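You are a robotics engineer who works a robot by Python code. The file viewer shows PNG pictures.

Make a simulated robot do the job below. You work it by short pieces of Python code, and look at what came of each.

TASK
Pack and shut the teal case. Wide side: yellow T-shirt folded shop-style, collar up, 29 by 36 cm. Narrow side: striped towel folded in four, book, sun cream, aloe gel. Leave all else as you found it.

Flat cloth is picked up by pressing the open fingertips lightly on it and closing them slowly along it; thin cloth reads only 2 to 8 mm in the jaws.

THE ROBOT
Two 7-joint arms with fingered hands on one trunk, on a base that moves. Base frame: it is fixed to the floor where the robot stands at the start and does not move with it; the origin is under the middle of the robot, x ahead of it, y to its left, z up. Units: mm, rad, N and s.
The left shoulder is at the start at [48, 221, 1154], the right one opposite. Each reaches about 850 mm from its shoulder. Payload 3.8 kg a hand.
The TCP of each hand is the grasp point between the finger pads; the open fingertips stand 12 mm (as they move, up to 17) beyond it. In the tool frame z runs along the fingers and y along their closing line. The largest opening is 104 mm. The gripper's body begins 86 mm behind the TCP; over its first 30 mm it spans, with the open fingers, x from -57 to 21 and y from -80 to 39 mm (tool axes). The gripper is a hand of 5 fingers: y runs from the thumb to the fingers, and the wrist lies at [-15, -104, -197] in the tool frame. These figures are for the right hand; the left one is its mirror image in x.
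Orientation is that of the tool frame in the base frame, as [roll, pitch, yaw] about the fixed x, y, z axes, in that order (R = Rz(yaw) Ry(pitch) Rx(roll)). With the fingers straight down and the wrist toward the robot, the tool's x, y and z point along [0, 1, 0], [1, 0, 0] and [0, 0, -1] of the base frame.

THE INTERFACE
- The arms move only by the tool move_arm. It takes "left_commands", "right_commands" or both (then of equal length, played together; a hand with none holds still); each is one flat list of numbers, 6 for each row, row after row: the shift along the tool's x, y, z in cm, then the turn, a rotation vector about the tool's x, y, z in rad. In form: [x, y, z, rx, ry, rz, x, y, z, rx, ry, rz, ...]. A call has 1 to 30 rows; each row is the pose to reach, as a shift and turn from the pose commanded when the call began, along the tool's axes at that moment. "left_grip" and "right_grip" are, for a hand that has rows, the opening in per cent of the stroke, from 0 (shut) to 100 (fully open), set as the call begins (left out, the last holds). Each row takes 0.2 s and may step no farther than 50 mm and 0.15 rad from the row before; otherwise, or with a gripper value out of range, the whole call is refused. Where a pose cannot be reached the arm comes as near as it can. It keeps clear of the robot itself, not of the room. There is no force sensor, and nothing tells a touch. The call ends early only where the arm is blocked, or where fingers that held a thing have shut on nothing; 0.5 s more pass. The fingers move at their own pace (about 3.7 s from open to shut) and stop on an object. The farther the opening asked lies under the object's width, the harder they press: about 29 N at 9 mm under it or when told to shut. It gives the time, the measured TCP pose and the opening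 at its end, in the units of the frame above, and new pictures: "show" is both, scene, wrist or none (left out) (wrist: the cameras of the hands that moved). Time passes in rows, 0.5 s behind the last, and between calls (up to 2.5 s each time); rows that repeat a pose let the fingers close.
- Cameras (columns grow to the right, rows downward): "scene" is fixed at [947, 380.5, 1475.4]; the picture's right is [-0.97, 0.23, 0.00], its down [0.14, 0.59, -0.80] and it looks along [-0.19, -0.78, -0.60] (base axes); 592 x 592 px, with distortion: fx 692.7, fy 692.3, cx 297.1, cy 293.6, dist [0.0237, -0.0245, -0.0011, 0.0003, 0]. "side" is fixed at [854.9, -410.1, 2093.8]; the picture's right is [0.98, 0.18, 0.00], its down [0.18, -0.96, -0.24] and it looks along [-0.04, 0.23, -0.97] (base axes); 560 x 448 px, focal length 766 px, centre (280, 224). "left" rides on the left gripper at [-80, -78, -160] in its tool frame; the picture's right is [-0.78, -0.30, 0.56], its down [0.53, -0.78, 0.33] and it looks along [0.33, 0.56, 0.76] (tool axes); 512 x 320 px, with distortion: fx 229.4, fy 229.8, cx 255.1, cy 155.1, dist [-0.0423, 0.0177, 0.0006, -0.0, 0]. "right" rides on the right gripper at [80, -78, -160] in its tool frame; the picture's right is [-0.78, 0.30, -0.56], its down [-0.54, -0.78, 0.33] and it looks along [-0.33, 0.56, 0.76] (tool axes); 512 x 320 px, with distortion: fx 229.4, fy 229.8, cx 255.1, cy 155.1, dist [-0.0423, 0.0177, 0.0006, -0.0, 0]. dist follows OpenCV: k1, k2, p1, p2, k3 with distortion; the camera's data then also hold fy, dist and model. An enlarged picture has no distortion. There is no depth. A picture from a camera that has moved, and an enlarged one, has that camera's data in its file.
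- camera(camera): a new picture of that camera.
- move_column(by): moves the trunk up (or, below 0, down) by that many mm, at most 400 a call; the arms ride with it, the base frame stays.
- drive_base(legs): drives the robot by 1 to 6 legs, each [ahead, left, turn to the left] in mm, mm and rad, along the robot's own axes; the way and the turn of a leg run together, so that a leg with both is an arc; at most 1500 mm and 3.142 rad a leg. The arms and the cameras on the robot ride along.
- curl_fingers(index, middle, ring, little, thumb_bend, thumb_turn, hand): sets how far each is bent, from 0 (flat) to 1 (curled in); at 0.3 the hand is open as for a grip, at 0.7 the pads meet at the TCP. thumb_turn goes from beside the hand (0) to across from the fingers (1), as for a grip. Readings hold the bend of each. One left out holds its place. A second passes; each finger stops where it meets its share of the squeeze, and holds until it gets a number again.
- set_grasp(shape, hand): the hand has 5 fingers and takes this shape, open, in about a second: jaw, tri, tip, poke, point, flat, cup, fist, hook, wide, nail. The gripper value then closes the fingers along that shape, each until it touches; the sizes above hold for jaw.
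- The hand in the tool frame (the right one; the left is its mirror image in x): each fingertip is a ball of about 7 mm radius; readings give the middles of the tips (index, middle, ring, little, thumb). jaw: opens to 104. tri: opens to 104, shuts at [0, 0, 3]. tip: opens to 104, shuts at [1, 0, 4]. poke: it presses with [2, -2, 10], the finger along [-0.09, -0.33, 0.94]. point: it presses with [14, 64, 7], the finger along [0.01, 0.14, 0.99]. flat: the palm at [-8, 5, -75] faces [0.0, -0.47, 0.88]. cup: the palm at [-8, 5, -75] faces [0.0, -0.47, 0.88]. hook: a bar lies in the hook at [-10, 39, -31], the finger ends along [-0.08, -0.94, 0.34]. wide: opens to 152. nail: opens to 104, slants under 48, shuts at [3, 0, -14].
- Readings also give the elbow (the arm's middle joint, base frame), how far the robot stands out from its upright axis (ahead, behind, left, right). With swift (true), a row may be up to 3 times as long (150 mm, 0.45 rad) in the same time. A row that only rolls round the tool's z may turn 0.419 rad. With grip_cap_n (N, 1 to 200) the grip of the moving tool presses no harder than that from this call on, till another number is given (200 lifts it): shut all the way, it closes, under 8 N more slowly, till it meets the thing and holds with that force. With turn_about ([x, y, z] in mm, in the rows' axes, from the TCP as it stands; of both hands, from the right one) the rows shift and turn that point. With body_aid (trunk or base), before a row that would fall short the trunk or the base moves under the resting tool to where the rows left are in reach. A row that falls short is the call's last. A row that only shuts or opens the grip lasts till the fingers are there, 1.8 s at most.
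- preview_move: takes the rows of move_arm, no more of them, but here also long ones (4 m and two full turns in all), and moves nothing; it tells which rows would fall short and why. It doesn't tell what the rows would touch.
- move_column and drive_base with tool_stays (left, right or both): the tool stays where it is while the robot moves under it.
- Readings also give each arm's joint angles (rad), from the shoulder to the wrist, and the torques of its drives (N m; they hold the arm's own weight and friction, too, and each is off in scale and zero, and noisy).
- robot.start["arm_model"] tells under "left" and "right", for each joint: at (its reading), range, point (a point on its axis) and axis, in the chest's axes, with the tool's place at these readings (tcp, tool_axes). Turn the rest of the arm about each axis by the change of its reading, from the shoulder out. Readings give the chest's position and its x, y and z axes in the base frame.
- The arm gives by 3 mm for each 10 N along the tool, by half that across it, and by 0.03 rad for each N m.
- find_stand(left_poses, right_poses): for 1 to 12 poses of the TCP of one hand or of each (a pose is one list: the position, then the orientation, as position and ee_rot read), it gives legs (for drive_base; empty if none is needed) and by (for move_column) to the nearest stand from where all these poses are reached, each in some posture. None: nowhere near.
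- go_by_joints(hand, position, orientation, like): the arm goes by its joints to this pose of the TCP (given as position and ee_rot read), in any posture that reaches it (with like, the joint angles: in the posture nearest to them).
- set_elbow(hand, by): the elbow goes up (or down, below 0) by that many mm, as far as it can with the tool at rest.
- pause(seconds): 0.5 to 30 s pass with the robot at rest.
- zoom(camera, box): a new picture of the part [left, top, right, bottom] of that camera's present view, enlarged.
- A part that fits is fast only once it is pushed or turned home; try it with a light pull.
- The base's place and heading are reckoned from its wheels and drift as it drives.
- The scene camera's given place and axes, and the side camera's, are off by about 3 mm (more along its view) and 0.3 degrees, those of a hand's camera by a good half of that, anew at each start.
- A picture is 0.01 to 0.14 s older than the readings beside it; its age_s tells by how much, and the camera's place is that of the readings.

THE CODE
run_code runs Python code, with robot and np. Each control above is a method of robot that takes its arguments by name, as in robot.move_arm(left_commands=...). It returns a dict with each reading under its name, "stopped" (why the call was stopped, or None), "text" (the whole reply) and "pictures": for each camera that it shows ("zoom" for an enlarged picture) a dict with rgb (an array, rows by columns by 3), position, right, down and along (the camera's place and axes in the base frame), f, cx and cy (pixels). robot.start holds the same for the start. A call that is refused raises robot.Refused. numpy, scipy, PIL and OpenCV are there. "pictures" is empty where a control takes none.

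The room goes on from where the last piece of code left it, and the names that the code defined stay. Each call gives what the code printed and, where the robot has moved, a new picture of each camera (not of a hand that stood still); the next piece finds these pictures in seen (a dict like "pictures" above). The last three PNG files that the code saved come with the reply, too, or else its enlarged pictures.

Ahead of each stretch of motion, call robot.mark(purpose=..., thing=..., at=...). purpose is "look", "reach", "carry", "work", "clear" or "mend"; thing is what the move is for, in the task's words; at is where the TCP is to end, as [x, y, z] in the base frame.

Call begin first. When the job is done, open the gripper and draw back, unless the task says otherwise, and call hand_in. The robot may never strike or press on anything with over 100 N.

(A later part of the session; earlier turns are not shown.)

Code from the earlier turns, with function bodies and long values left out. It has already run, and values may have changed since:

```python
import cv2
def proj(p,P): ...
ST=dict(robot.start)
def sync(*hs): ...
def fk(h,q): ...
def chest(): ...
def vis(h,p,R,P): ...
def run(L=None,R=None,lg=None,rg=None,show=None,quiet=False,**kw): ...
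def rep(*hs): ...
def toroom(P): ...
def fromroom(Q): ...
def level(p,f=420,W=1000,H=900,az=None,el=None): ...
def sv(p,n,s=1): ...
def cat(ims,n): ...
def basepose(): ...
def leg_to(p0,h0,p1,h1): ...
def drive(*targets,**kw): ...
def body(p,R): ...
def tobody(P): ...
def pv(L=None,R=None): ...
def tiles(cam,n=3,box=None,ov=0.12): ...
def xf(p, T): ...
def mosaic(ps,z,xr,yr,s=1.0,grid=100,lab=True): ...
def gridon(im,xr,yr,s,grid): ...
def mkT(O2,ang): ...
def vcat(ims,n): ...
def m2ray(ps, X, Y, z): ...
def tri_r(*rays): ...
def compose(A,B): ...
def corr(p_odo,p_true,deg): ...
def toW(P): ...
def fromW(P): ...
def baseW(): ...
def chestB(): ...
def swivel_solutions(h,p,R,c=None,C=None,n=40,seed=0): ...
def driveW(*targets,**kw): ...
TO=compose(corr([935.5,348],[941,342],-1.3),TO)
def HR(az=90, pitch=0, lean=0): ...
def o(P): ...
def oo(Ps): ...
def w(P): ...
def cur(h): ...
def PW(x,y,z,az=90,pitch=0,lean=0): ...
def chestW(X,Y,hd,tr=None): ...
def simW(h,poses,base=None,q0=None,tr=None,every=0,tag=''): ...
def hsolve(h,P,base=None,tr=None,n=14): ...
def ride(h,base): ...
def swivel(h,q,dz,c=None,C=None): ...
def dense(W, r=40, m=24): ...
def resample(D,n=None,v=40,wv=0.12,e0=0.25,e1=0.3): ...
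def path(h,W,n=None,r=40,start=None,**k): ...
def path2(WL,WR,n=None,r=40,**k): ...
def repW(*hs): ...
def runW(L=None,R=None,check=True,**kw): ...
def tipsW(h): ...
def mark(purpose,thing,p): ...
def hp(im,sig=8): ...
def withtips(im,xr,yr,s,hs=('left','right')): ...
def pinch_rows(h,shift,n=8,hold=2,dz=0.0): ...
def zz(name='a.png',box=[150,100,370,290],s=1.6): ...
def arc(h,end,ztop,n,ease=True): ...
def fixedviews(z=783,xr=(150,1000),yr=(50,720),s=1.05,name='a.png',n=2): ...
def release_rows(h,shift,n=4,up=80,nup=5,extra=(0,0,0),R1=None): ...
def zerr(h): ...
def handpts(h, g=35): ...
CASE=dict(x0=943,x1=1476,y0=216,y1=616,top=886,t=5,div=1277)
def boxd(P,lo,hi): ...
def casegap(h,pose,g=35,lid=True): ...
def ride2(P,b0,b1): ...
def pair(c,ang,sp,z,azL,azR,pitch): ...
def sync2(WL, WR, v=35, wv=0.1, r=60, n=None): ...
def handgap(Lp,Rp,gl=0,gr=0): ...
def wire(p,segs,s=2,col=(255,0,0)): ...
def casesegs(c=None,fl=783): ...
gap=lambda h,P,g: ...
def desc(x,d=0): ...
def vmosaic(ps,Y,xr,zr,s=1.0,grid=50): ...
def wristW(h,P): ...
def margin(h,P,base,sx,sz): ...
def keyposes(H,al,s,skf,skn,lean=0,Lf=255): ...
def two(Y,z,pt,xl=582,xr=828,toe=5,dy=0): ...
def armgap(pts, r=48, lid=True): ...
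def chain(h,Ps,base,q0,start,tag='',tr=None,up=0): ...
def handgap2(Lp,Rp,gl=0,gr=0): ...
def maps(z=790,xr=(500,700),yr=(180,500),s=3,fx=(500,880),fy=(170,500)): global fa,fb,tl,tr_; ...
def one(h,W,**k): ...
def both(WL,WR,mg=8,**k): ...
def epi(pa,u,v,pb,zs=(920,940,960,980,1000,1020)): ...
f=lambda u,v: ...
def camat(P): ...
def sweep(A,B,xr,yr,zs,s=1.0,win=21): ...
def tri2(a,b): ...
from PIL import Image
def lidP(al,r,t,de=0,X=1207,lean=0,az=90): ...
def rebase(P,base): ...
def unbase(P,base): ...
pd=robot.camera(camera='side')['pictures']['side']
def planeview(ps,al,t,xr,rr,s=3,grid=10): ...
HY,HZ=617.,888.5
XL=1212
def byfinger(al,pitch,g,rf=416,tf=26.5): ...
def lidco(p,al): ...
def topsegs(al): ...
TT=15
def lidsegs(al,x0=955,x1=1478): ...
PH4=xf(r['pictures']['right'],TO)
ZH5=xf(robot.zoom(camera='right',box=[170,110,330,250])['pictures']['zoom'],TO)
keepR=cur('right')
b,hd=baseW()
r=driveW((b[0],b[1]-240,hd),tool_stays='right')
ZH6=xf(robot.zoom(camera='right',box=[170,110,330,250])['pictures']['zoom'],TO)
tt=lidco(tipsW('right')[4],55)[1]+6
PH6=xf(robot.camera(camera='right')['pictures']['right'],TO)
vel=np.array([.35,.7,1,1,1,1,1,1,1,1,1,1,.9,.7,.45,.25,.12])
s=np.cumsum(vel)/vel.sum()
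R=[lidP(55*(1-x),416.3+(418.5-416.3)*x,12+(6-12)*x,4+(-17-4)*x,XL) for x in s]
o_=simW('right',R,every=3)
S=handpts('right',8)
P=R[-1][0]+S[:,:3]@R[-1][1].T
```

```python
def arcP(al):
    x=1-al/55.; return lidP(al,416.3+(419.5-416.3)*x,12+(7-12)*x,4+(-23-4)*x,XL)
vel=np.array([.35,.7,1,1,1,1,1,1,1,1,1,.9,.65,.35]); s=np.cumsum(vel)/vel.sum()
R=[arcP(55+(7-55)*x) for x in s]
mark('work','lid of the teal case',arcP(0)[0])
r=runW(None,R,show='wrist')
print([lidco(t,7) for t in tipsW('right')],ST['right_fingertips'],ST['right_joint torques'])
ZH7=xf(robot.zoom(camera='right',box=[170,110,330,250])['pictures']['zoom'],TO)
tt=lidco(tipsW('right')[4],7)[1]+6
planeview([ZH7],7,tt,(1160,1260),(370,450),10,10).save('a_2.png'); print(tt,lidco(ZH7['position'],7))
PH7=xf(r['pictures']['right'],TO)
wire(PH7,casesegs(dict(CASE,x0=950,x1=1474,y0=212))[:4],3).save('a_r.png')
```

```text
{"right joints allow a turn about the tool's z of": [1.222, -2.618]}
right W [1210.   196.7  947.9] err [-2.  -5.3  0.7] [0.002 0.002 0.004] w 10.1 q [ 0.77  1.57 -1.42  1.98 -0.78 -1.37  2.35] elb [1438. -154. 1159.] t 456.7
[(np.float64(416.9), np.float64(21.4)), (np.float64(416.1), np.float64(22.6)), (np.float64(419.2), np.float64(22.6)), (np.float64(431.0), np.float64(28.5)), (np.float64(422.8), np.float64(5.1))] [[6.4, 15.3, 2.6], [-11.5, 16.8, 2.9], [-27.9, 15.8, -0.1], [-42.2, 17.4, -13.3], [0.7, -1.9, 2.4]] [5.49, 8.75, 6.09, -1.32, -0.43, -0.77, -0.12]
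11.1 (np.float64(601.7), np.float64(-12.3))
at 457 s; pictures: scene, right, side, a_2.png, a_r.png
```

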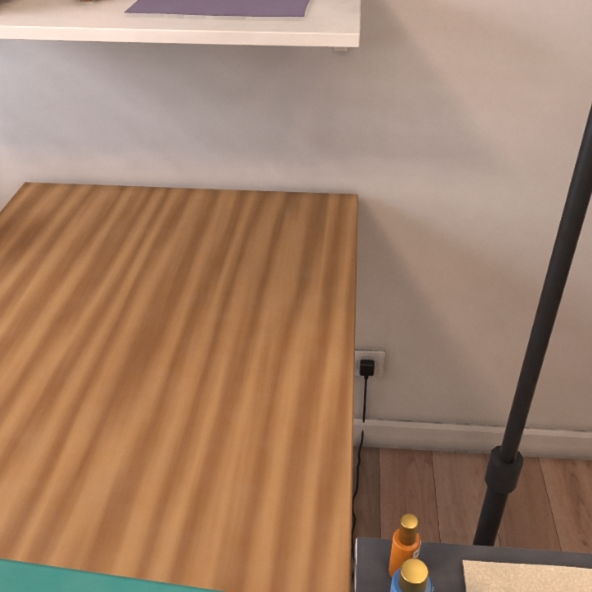

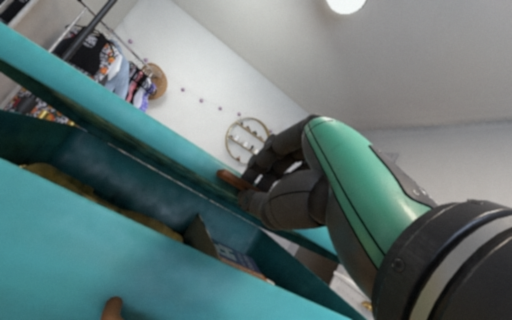

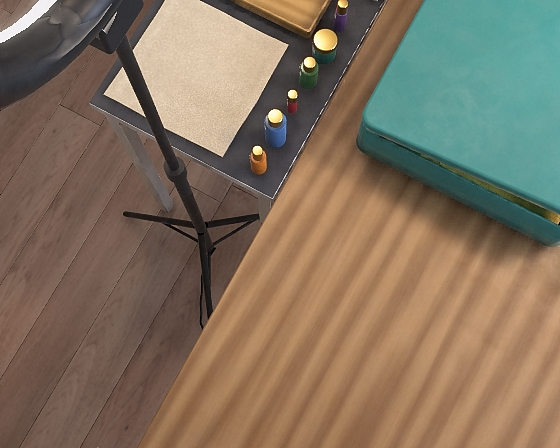

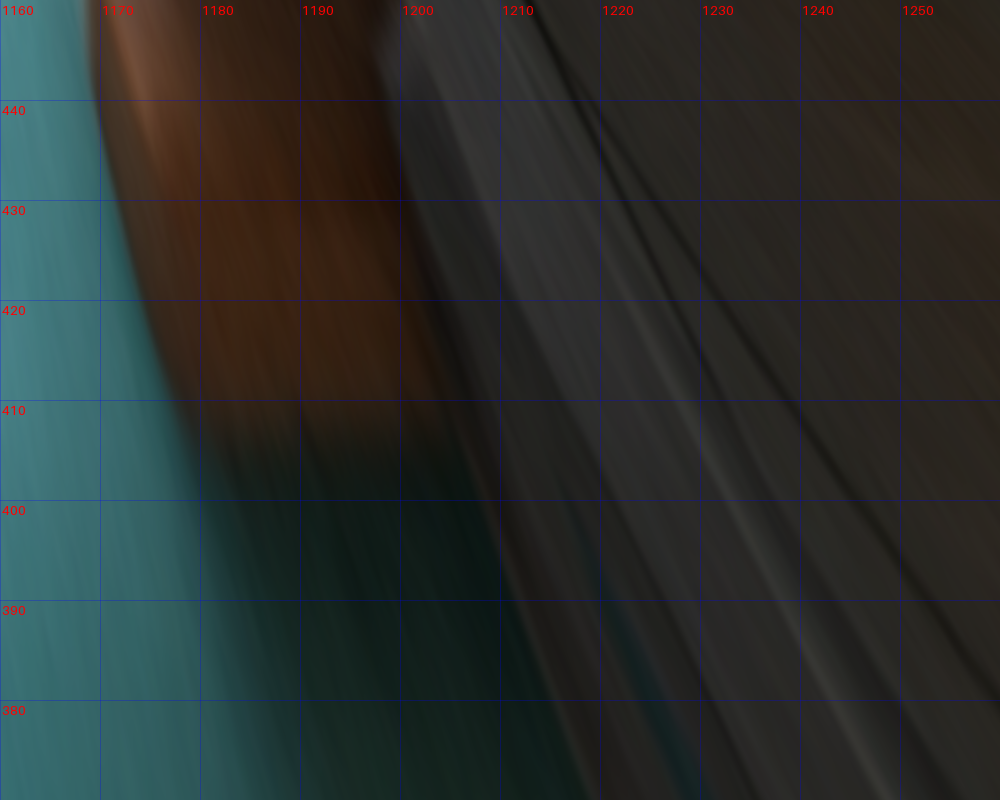

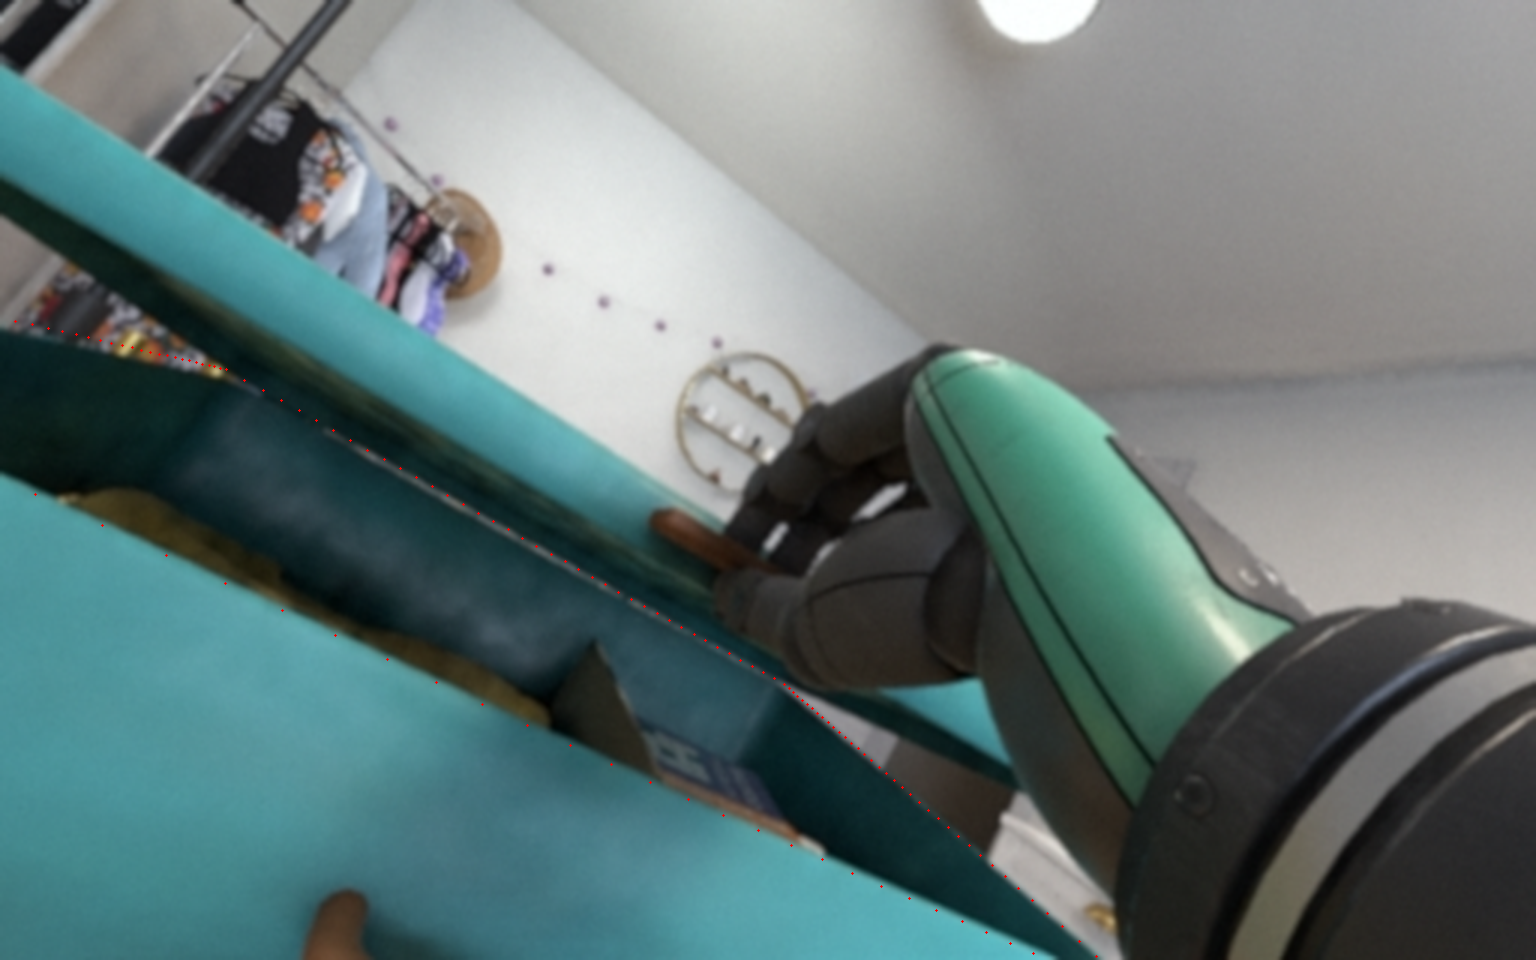

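```python
def frontview(ps,Y,xr,zr,s=3,grid=10):
    W_=int((xr[1]-xr[0])*s); H_=int((zr[1]-zr[0])*s)
    X,Z_=np.meshgrid(xr[0]+(np.arange(W_)+.5)/s,zr[1]-(np.arange(H_)+.5)/s)
    P=np.stack([X.ravel(),np.full(X.size,Y),Z_.ravel()],1); out=np.zeros((H_,W_,3),np.uint8)
    for p in ps:
        uv=proj(p,P).astype(np.float32); h,w_=p['rgb'].shape[:2]; u=uv[:,0].reshape(H_,W_); v=uv[:,1].reshape(H_,W_)
        k=(u>=0)&(u<=w_-1)&(v>=0)&(v<=h-1); im=cv2.remap(np.ascontiguousarray(p['rgb']),u,v,cv2.INTER_CUBIC); out[k]=im[k]
    im=Image.fromarray(out); gridon(im,xr,zr,s,grid); return im
frontview([PH7,ZH7],209,(1060,1280),(840,990),6,10).save('a_1.png'); print(PH7['position'],tipsW('right'))
sdn=robot.camera(camera='side')['pictures']['side']
cat([Image.fromarray(x['rgb'][100:260,340:560]).resize((880,640),Image.LANCZOS) for x in (pd,sdn)],'a_2.png')
```

```text
[1129.84173913   18.25326907  949.6       ] [[1203.6  205.8  960.5]
 [1221.5  206.8  961.6]
 [1237.9  203.7  962. ]
 [1252.2  192.7  969.3]
 [1209.3  198.   945.1]]
at 457 s; pictures: a_1.png, a_2.png
```

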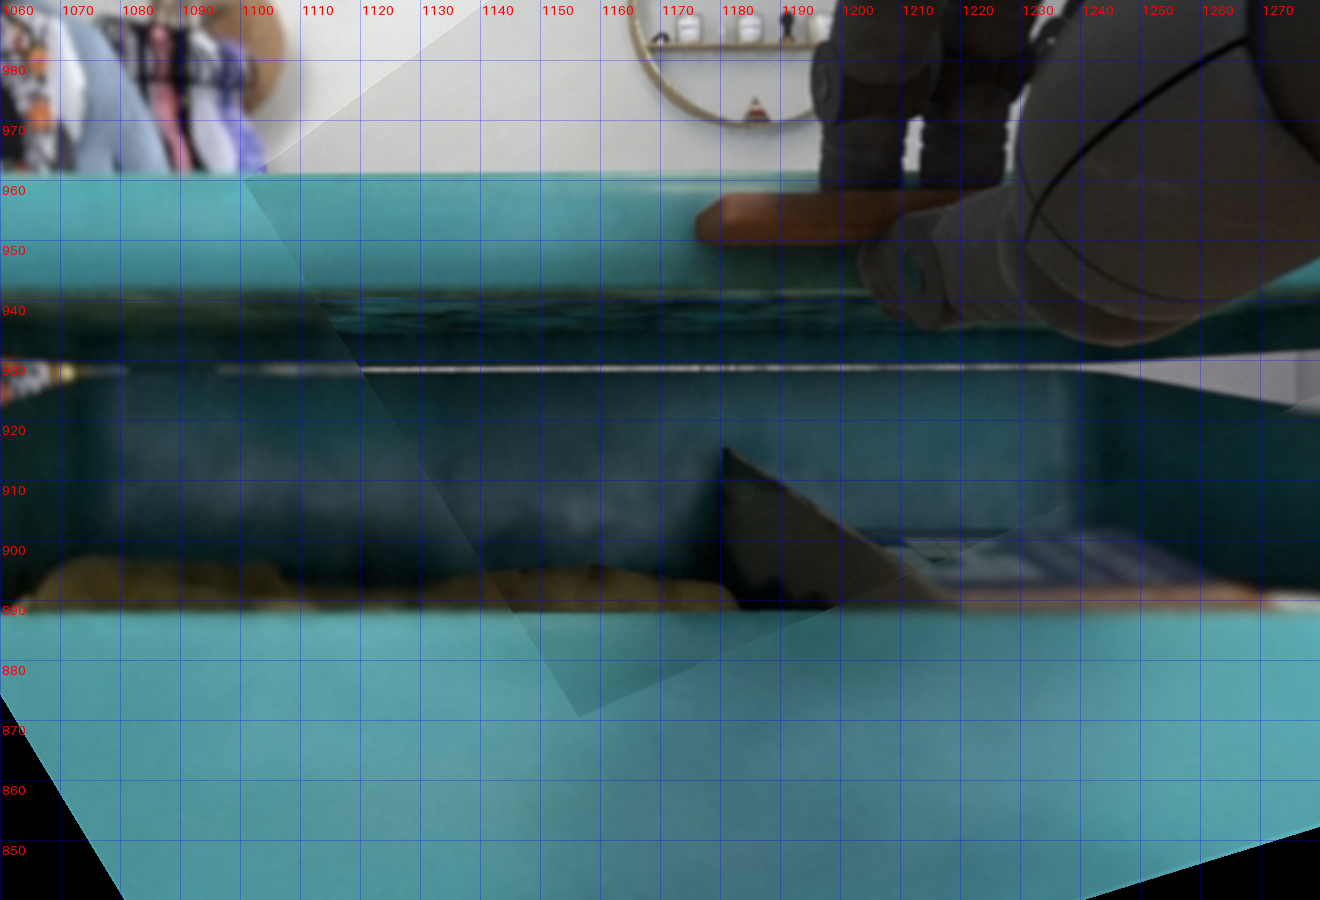

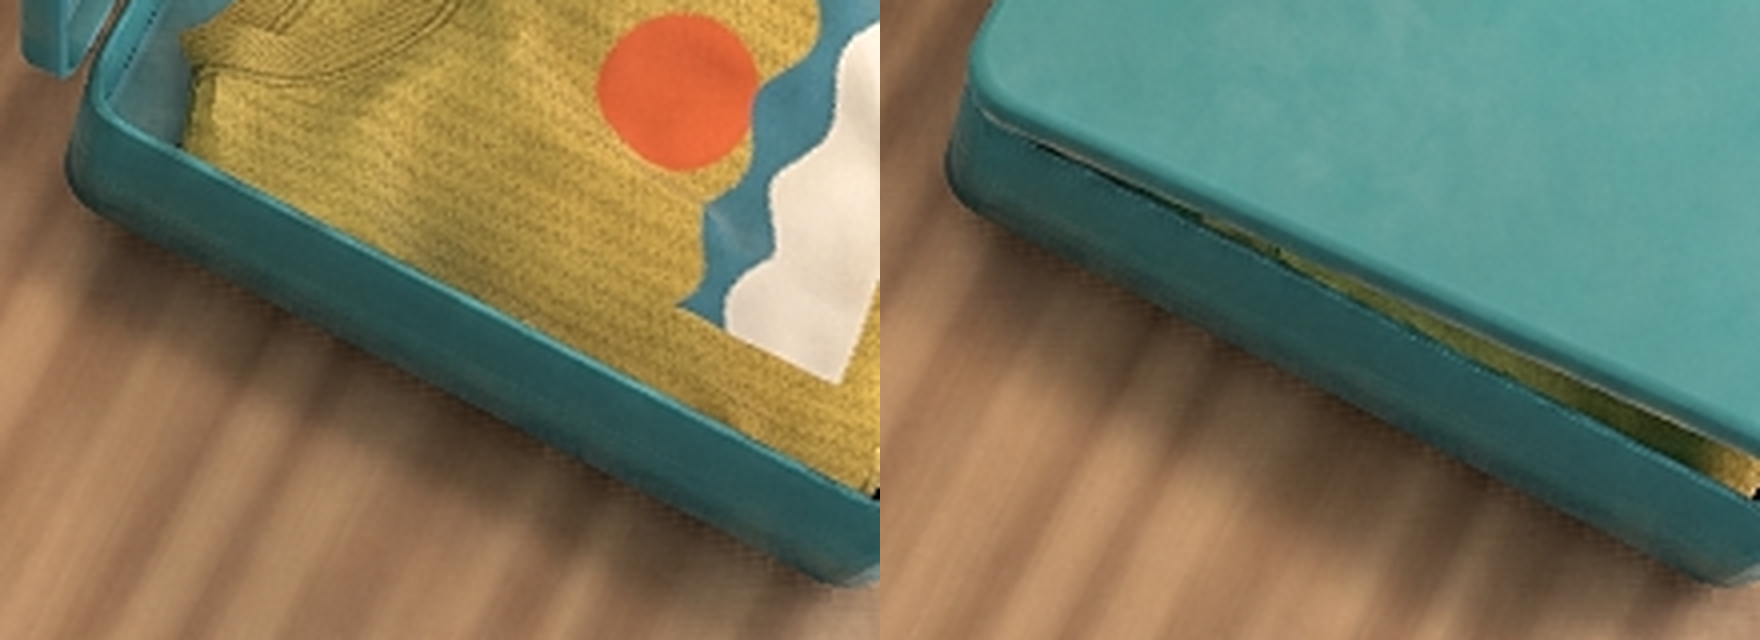

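```python
R=[]
for al,r_ in zip([6.3,4.9,3.3,1.9,0.9,0.3,0],[421.5,423.5,424,424,424,424,424]):
    x=1-al/7; R.append(lidP(al,r_,7.6+(4-7.6)*x,-19.6+(-22-(-19.6))*x,XL-1))
print([P[0].round(1).tolist() for P in R],wristW('right',R[-1]))
mark('work','lid of the teal case',R[-1][0])
r=runW(None,R,show='wrist')
print(tipsW('right'),ST['right_fingertips'],ST['right_joint torques'])
ZH8=xf(robot.zoom(camera='right',box=[170,110,330,250])['pictures']['zoom'],TO)
PH8=xf(r['pictures']['right'],TO)
frontview([PH8,ZH8],207,(1060,1280),(830,940),6,10).save('a_1.png'); print(PH8['position'])
Image.fromarray(PH8['rgb']).resize((1536,960),Image.LANCZOS).save('a_r.png')
zsd=robot.zoom(camera='side',box=[350,100,560,260])['pictures']['zoom']
Image.fromarray(zsd['rgb']).resize((1120,896),Image.LANCZOS).save('a_2.png')
```

```text
[[1211.0, 198.8, 941.9], [1211.0, 195.6, 931.2], [1211.0, 194.0, 918.6], [1211.0, 193.4, 907.5], [1211.0, 193.1, 899.6], [1211.0, 193.0, 894.9], [1211.0, 193.0, 892.5]] [1226.          -28.61430506  869.87037803]
{"right joints allow a turn about the tool's z of": [1.047, -1.92]}
right W [1209.5  189.1  899.9] err [-1.5 -3.9  7.4] [0.016 0.004 0.003] w 10.4 q [ 0.69  1.41 -1.47  1.8  -0.92 -1.51  2.44] elb [1418. -140. 1116.] t 458.4
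[[1203.2  199.5  915.7]
 [1219.9  199.9  917.3]
 [1237.4  196.4  917.2]
 [1251.8  183.1  920.8]
 [1208.7  190.4  901.5]] [[6.4, 18.5, 4.0], [-10.3, 20.1, 3.7], [-27.8, 18.8, 0.4], [-42.2, 17.4, -13.3], [0.8, 1.9, 0.6]] [2.54, 6.6, 1.95, -0.59, 1.35, 1.15, -0.14]
[1128.86530021   11.60145977  885.3       ]
at 458 s; pictures: scene, right, side, a_1.png, a_r.png, a_2.png
```

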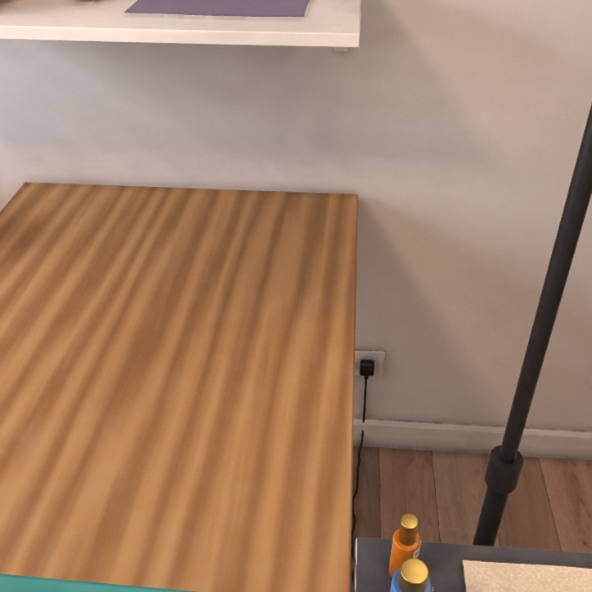

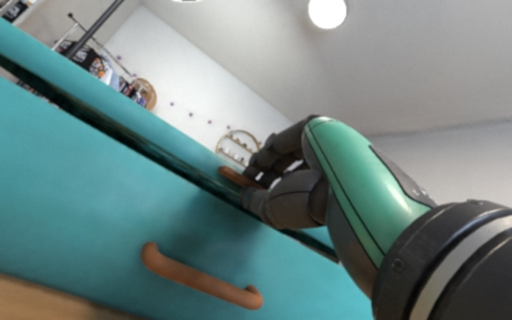

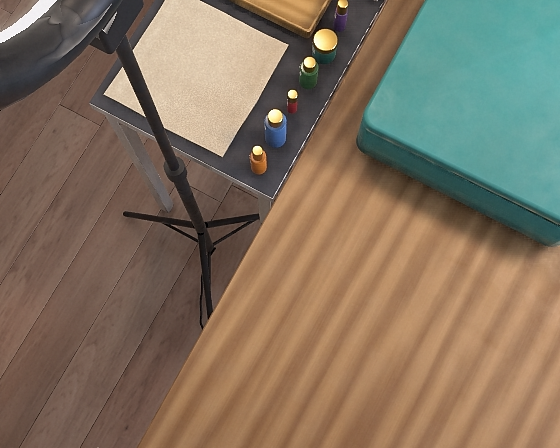

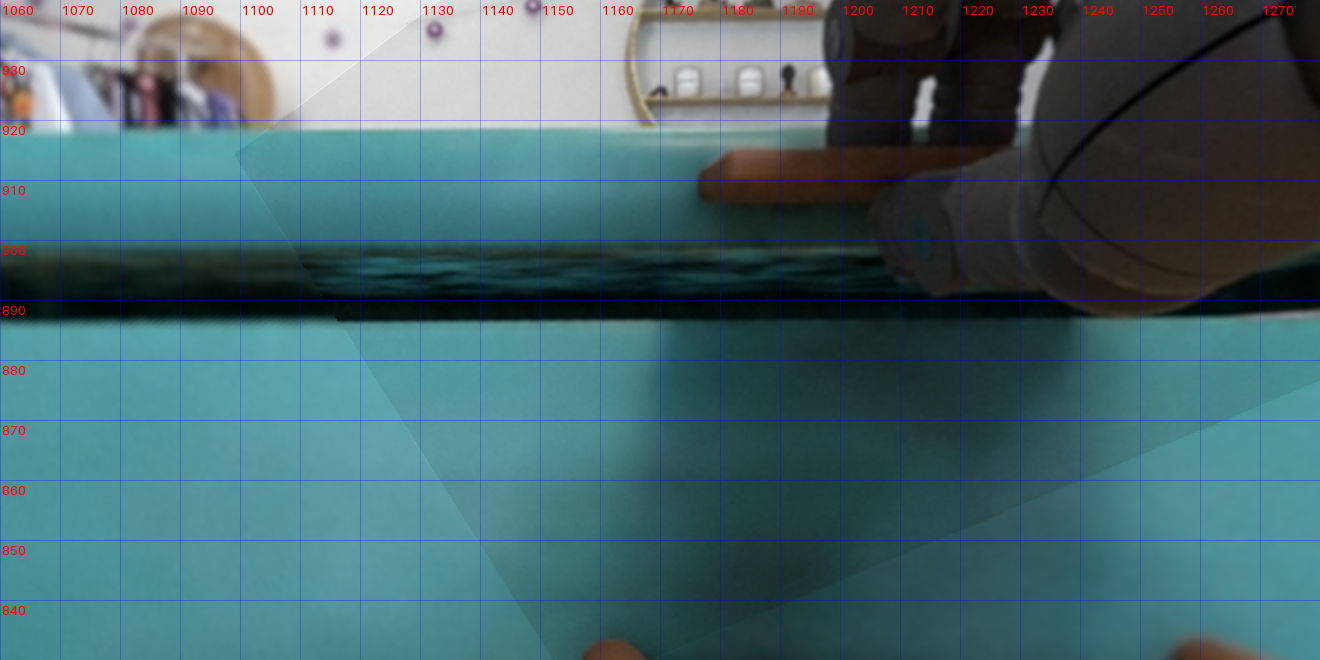

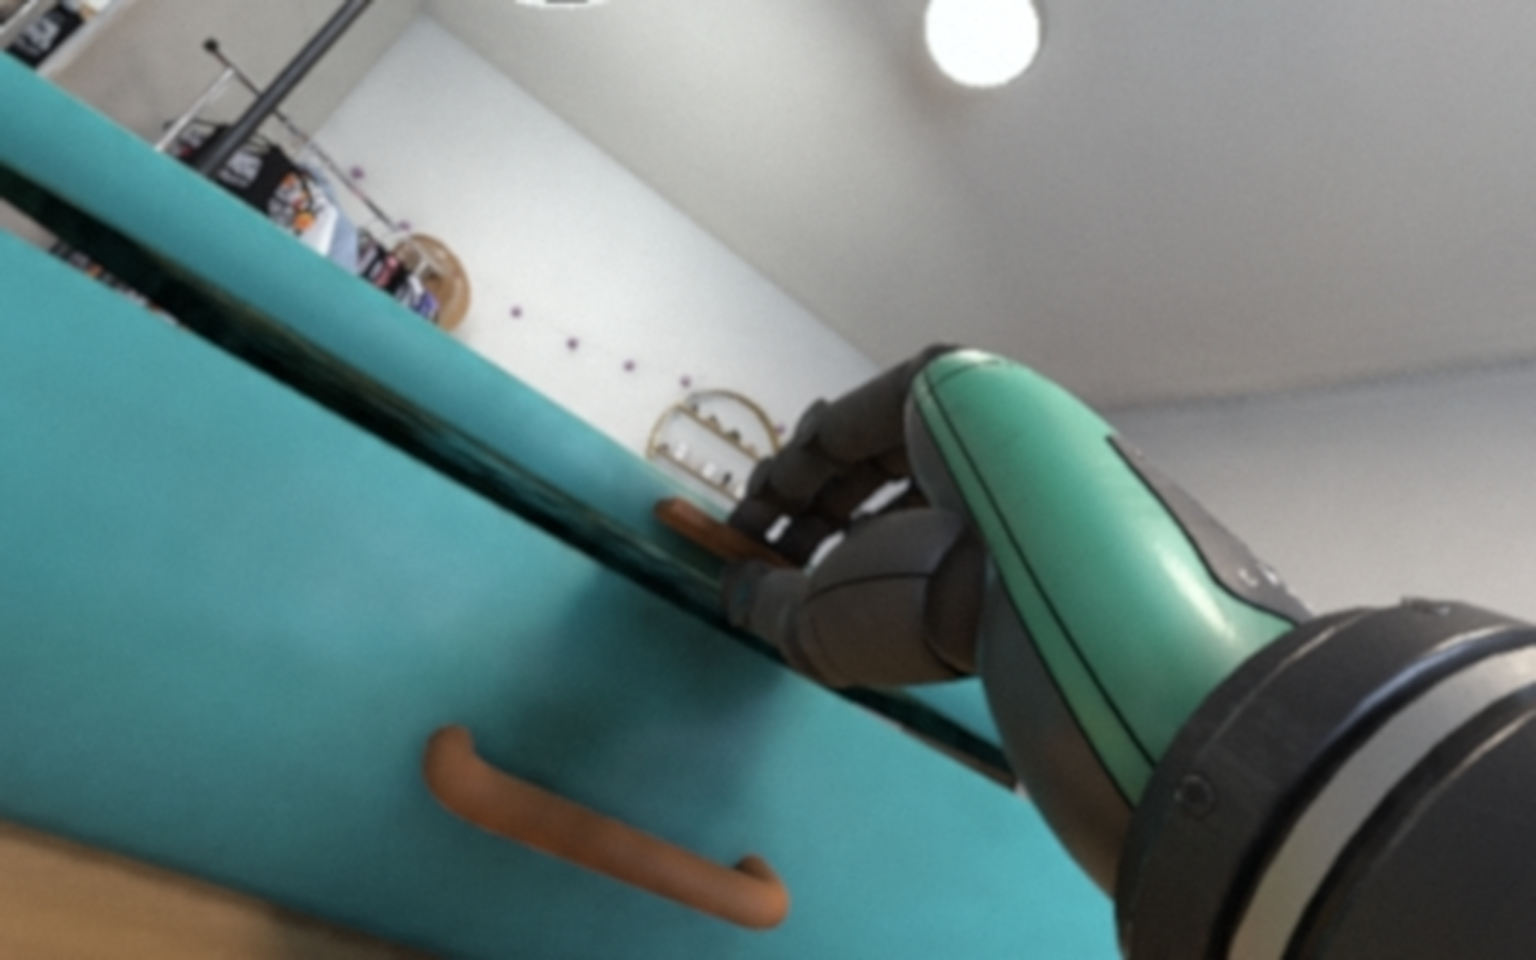

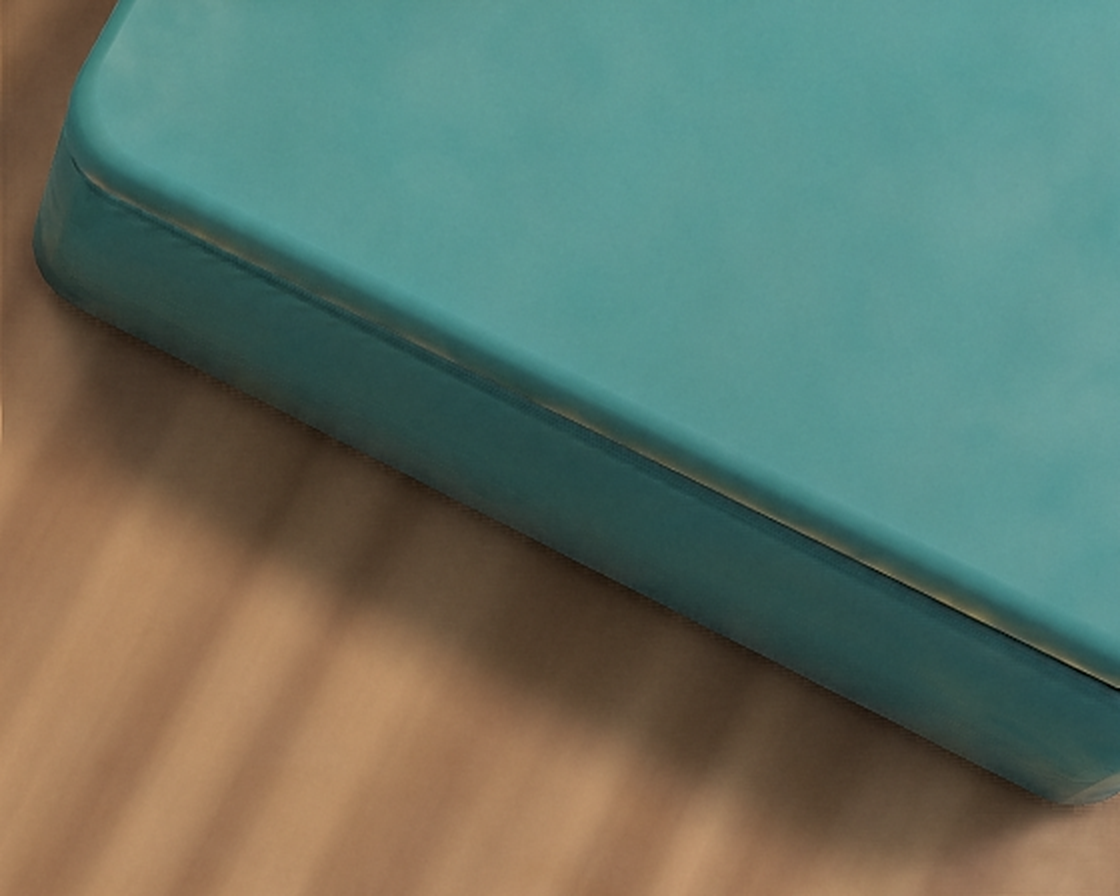

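```python
def Jpos(h,q):
    b,hd=baseW(); c,C=chestW(b[0],b[1],hd); pp,RR,pts,ax=fk(h,np.array(q)); return C@np.cross(ax,pp-pts).T/1000
t7=np.array([5.49,8.75,6.09,-1.32,-0.43,-0.77,-0.12]); t0=np.array(ST['right_joint torques'])
J=Jpos('right',ST['right_joint angles']); print(J.round(2))
F,res_,_,_=np.linalg.lstsq(J.T,t0-t7,rcond=None); print(F.round(1),(J.T@F-(t0-t7)).round(2))
print(ST['right_bend'])
```

```text
[[-0.16  0.48 -0.11 -0.35  0.17 -0.14 -0.04]
 [ 0.23  0.13  0.21 -0.22  0.03  0.01 -0.  ]
 [ 0.43  0.25  0.4  -0.01 -0.14 -0.17  0.01]]
[-0.5 -0.1 -8.7] [-0.78 -0.32  0.66 -0.46 -0.66 -0.34 -0.09]
[0.61, 0.6, 0.61, 0.65, 0.71, 1.0]
at 458 s; pictures: none, as the robot has not moved
```

```python
R=[PW(1211,192,889,90,67),PW(1211,191.5,884.5,90,65.5),PW(1211,191,880,90,64),PW(1211,191,877,90,63)]
print(wristW('right',R[-1]))
mark('work','lid of the teal case',(1211,191,890))
r=runW(None,R,show='wrist',grip_cap_n=200)
def lidcheck(r=None,Y=207):
    print(tipsW('right'),ST['right_fingertips'],ST['right_joint torques'])
    J=Jpos('right',ST['right_joint angles']); print('dF',np.linalg.lstsq(J.T,np.array(ST['right_joint torques'])-t7,rcond=None)[0].round(1))
    Z_=xf(robot.zoom(camera='right',box=[170,110,330,250])['pictures']['zoom'],TO)
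    P_=xf((r or robot.camera(camera='right'))['pictures']['right'],TO)
    frontview([P_,Z_],Y,(1060,1280),(830,940),6,10).save('a_1.png'); print(P_['position'])
    Image.fromarray(P_['rgb']).resize((1536,960),Image.LANCZOS).save('a_r.png')
lidcheck(r)
```

```text
[1226.          -31.74329724  873.77144993]
{"right joints allow a turn about the tool's z of": [1.047, -1.92]}
right W [1209.4  187.8  887.9] err [-1.6 -3.2 10.9] [0.035 0.002 0.004] w 10.7 q [ 0.68  1.42 -1.46  1.81 -0.88 -1.46  2.44] elb [1419. -141. 1119.] t 459.5
[[1203.   199.2  903. ]
 [1220.9  198.6  904.5]
 [1237.2  196.2  904.7]
 [1251.6  183.2  909.2]
 [1208.6  189.1  889.4]] [[6.4, 18.5, 4.0], [-11.5, 19.6, 2.8], [-27.8, 18.8, 0.4], [-42.2, 17.4, -13.3], [0.8, 1.9, 0.6]] [1.1, 5.39, -0.14, 0.79, 2.37, 2.38, -0.1]
dF [ -1.4  -2.6 -12.1]
[1129.36529762    9.25199119  885.4       ]
at 460 s; pictures: scene, right, side, a_1.png, a_r.png
```

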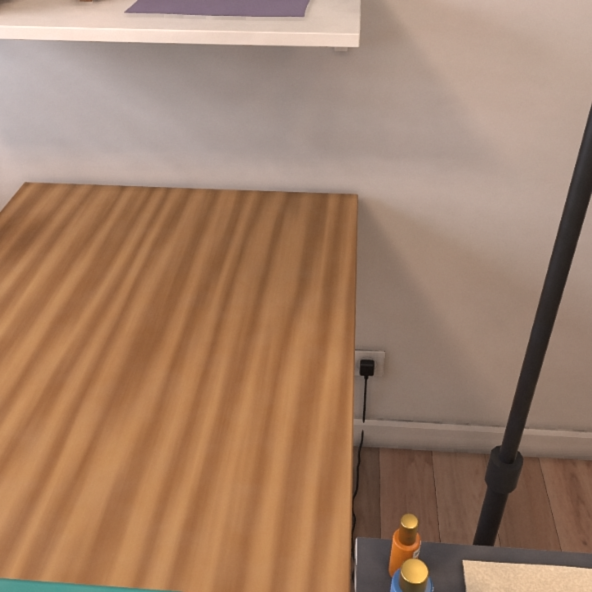

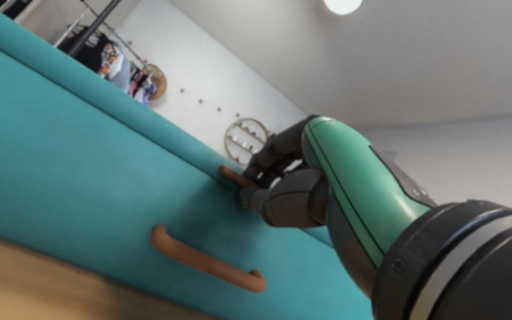

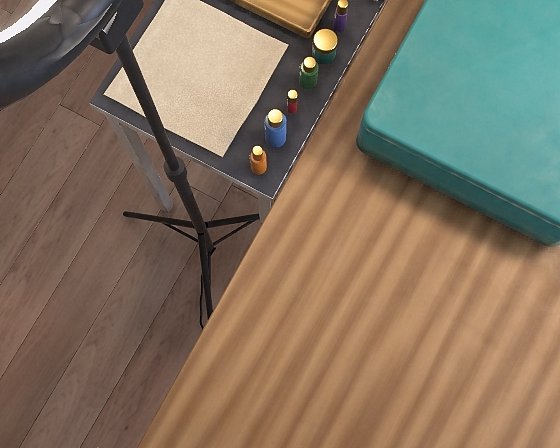

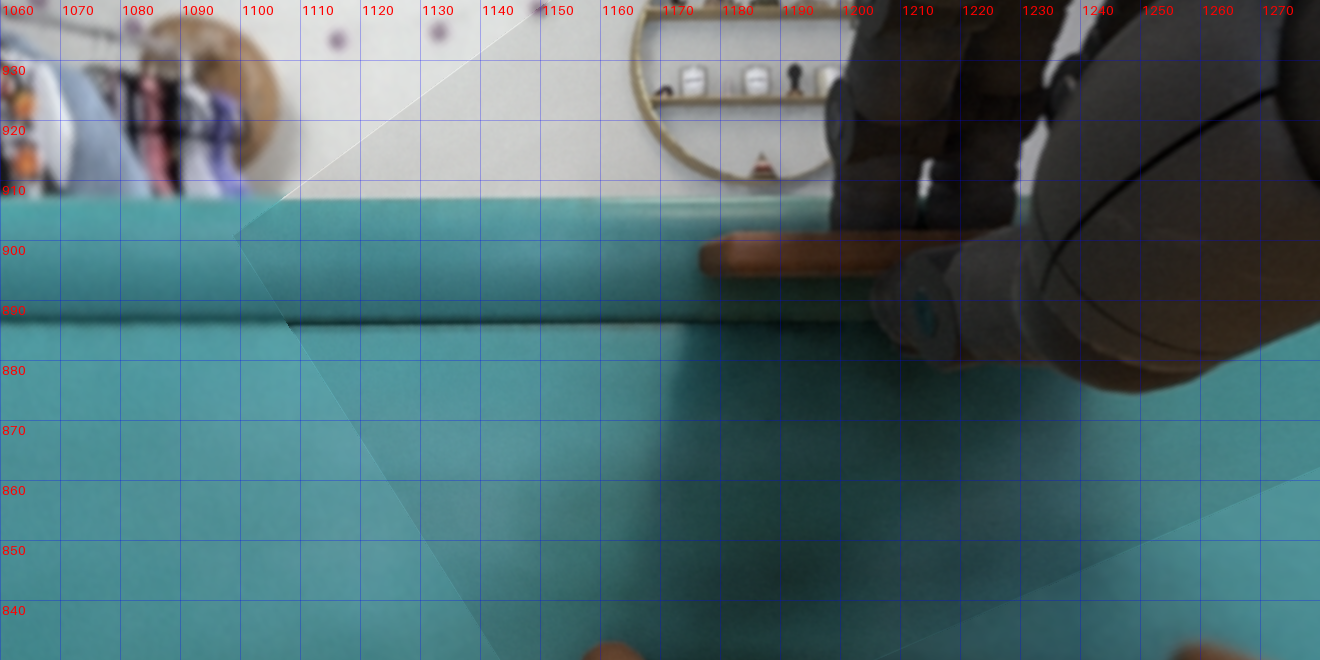

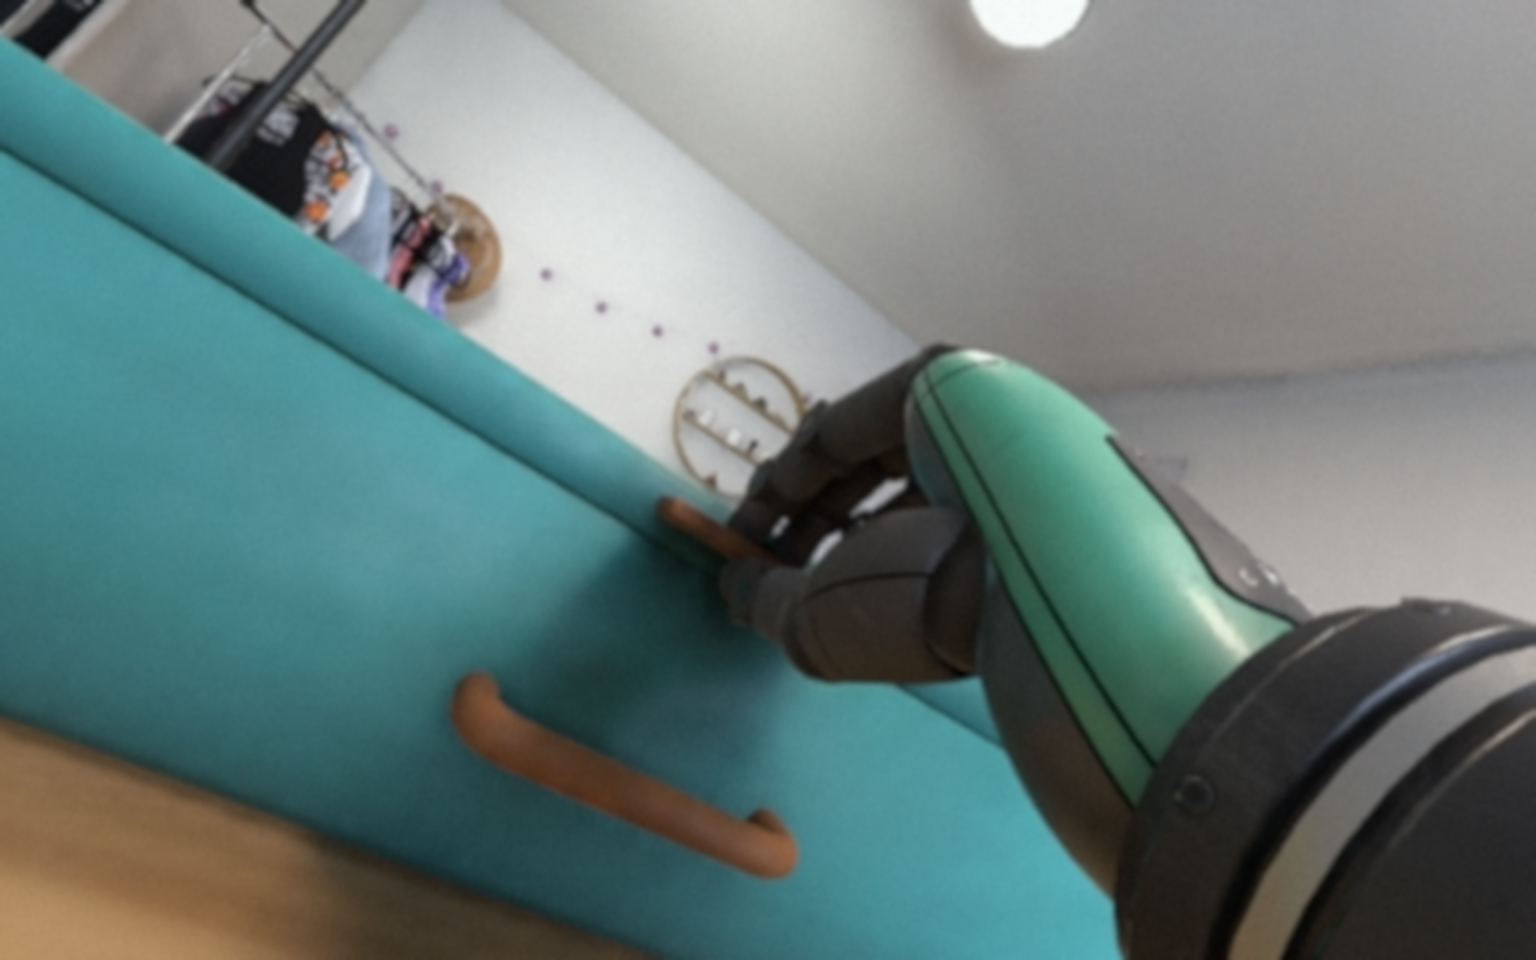

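```python
R=[PW(1210.5,189.5,883,90,64),PW(1210,188.5,889,90,65),PW(1210,188.5,892,90,65)]
mark('work','lid of the teal case',R[-1][0])
r=runW(None,R,show='wrist')
lidcheck(r)
```

```text
{"right joints allow a turn about the tool's z of": [1.047, -1.92]}
right W [1209.4  189.1  891.1] err [-0.6  0.6 -0.9] [ 0.    -0.005  0.002] w 9.1 q [ 0.68  1.44 -1.46  1.84 -0.88 -1.46  2.42] elb [1422. -142. 1123.] t 461.6
[[1203.8  198.5  903.9]
 [1220.6  199.4  904.3]
 [1236.2  196.4  906.7]
 [1251.5  184.5  912.7]
 [1208.8  190.5  889.4]] [[5.5, 15.6, 3.1], [-11.3, 16.3, 3.8], [-26.9, 17.1, 0.0], [-42.2, 17.4, -13.3], [0.6, -0.9, 2.0]] [8.47, 10.46, 8.3, 0.73, -2.23, -2.77, 0.1]
dF [ 0.3 -9.5 11.5]
[1128.91765583   10.99544088  887.8       ]
at 462 s; pictures: scene, right, left, side, a_1.png, a_r.png
```

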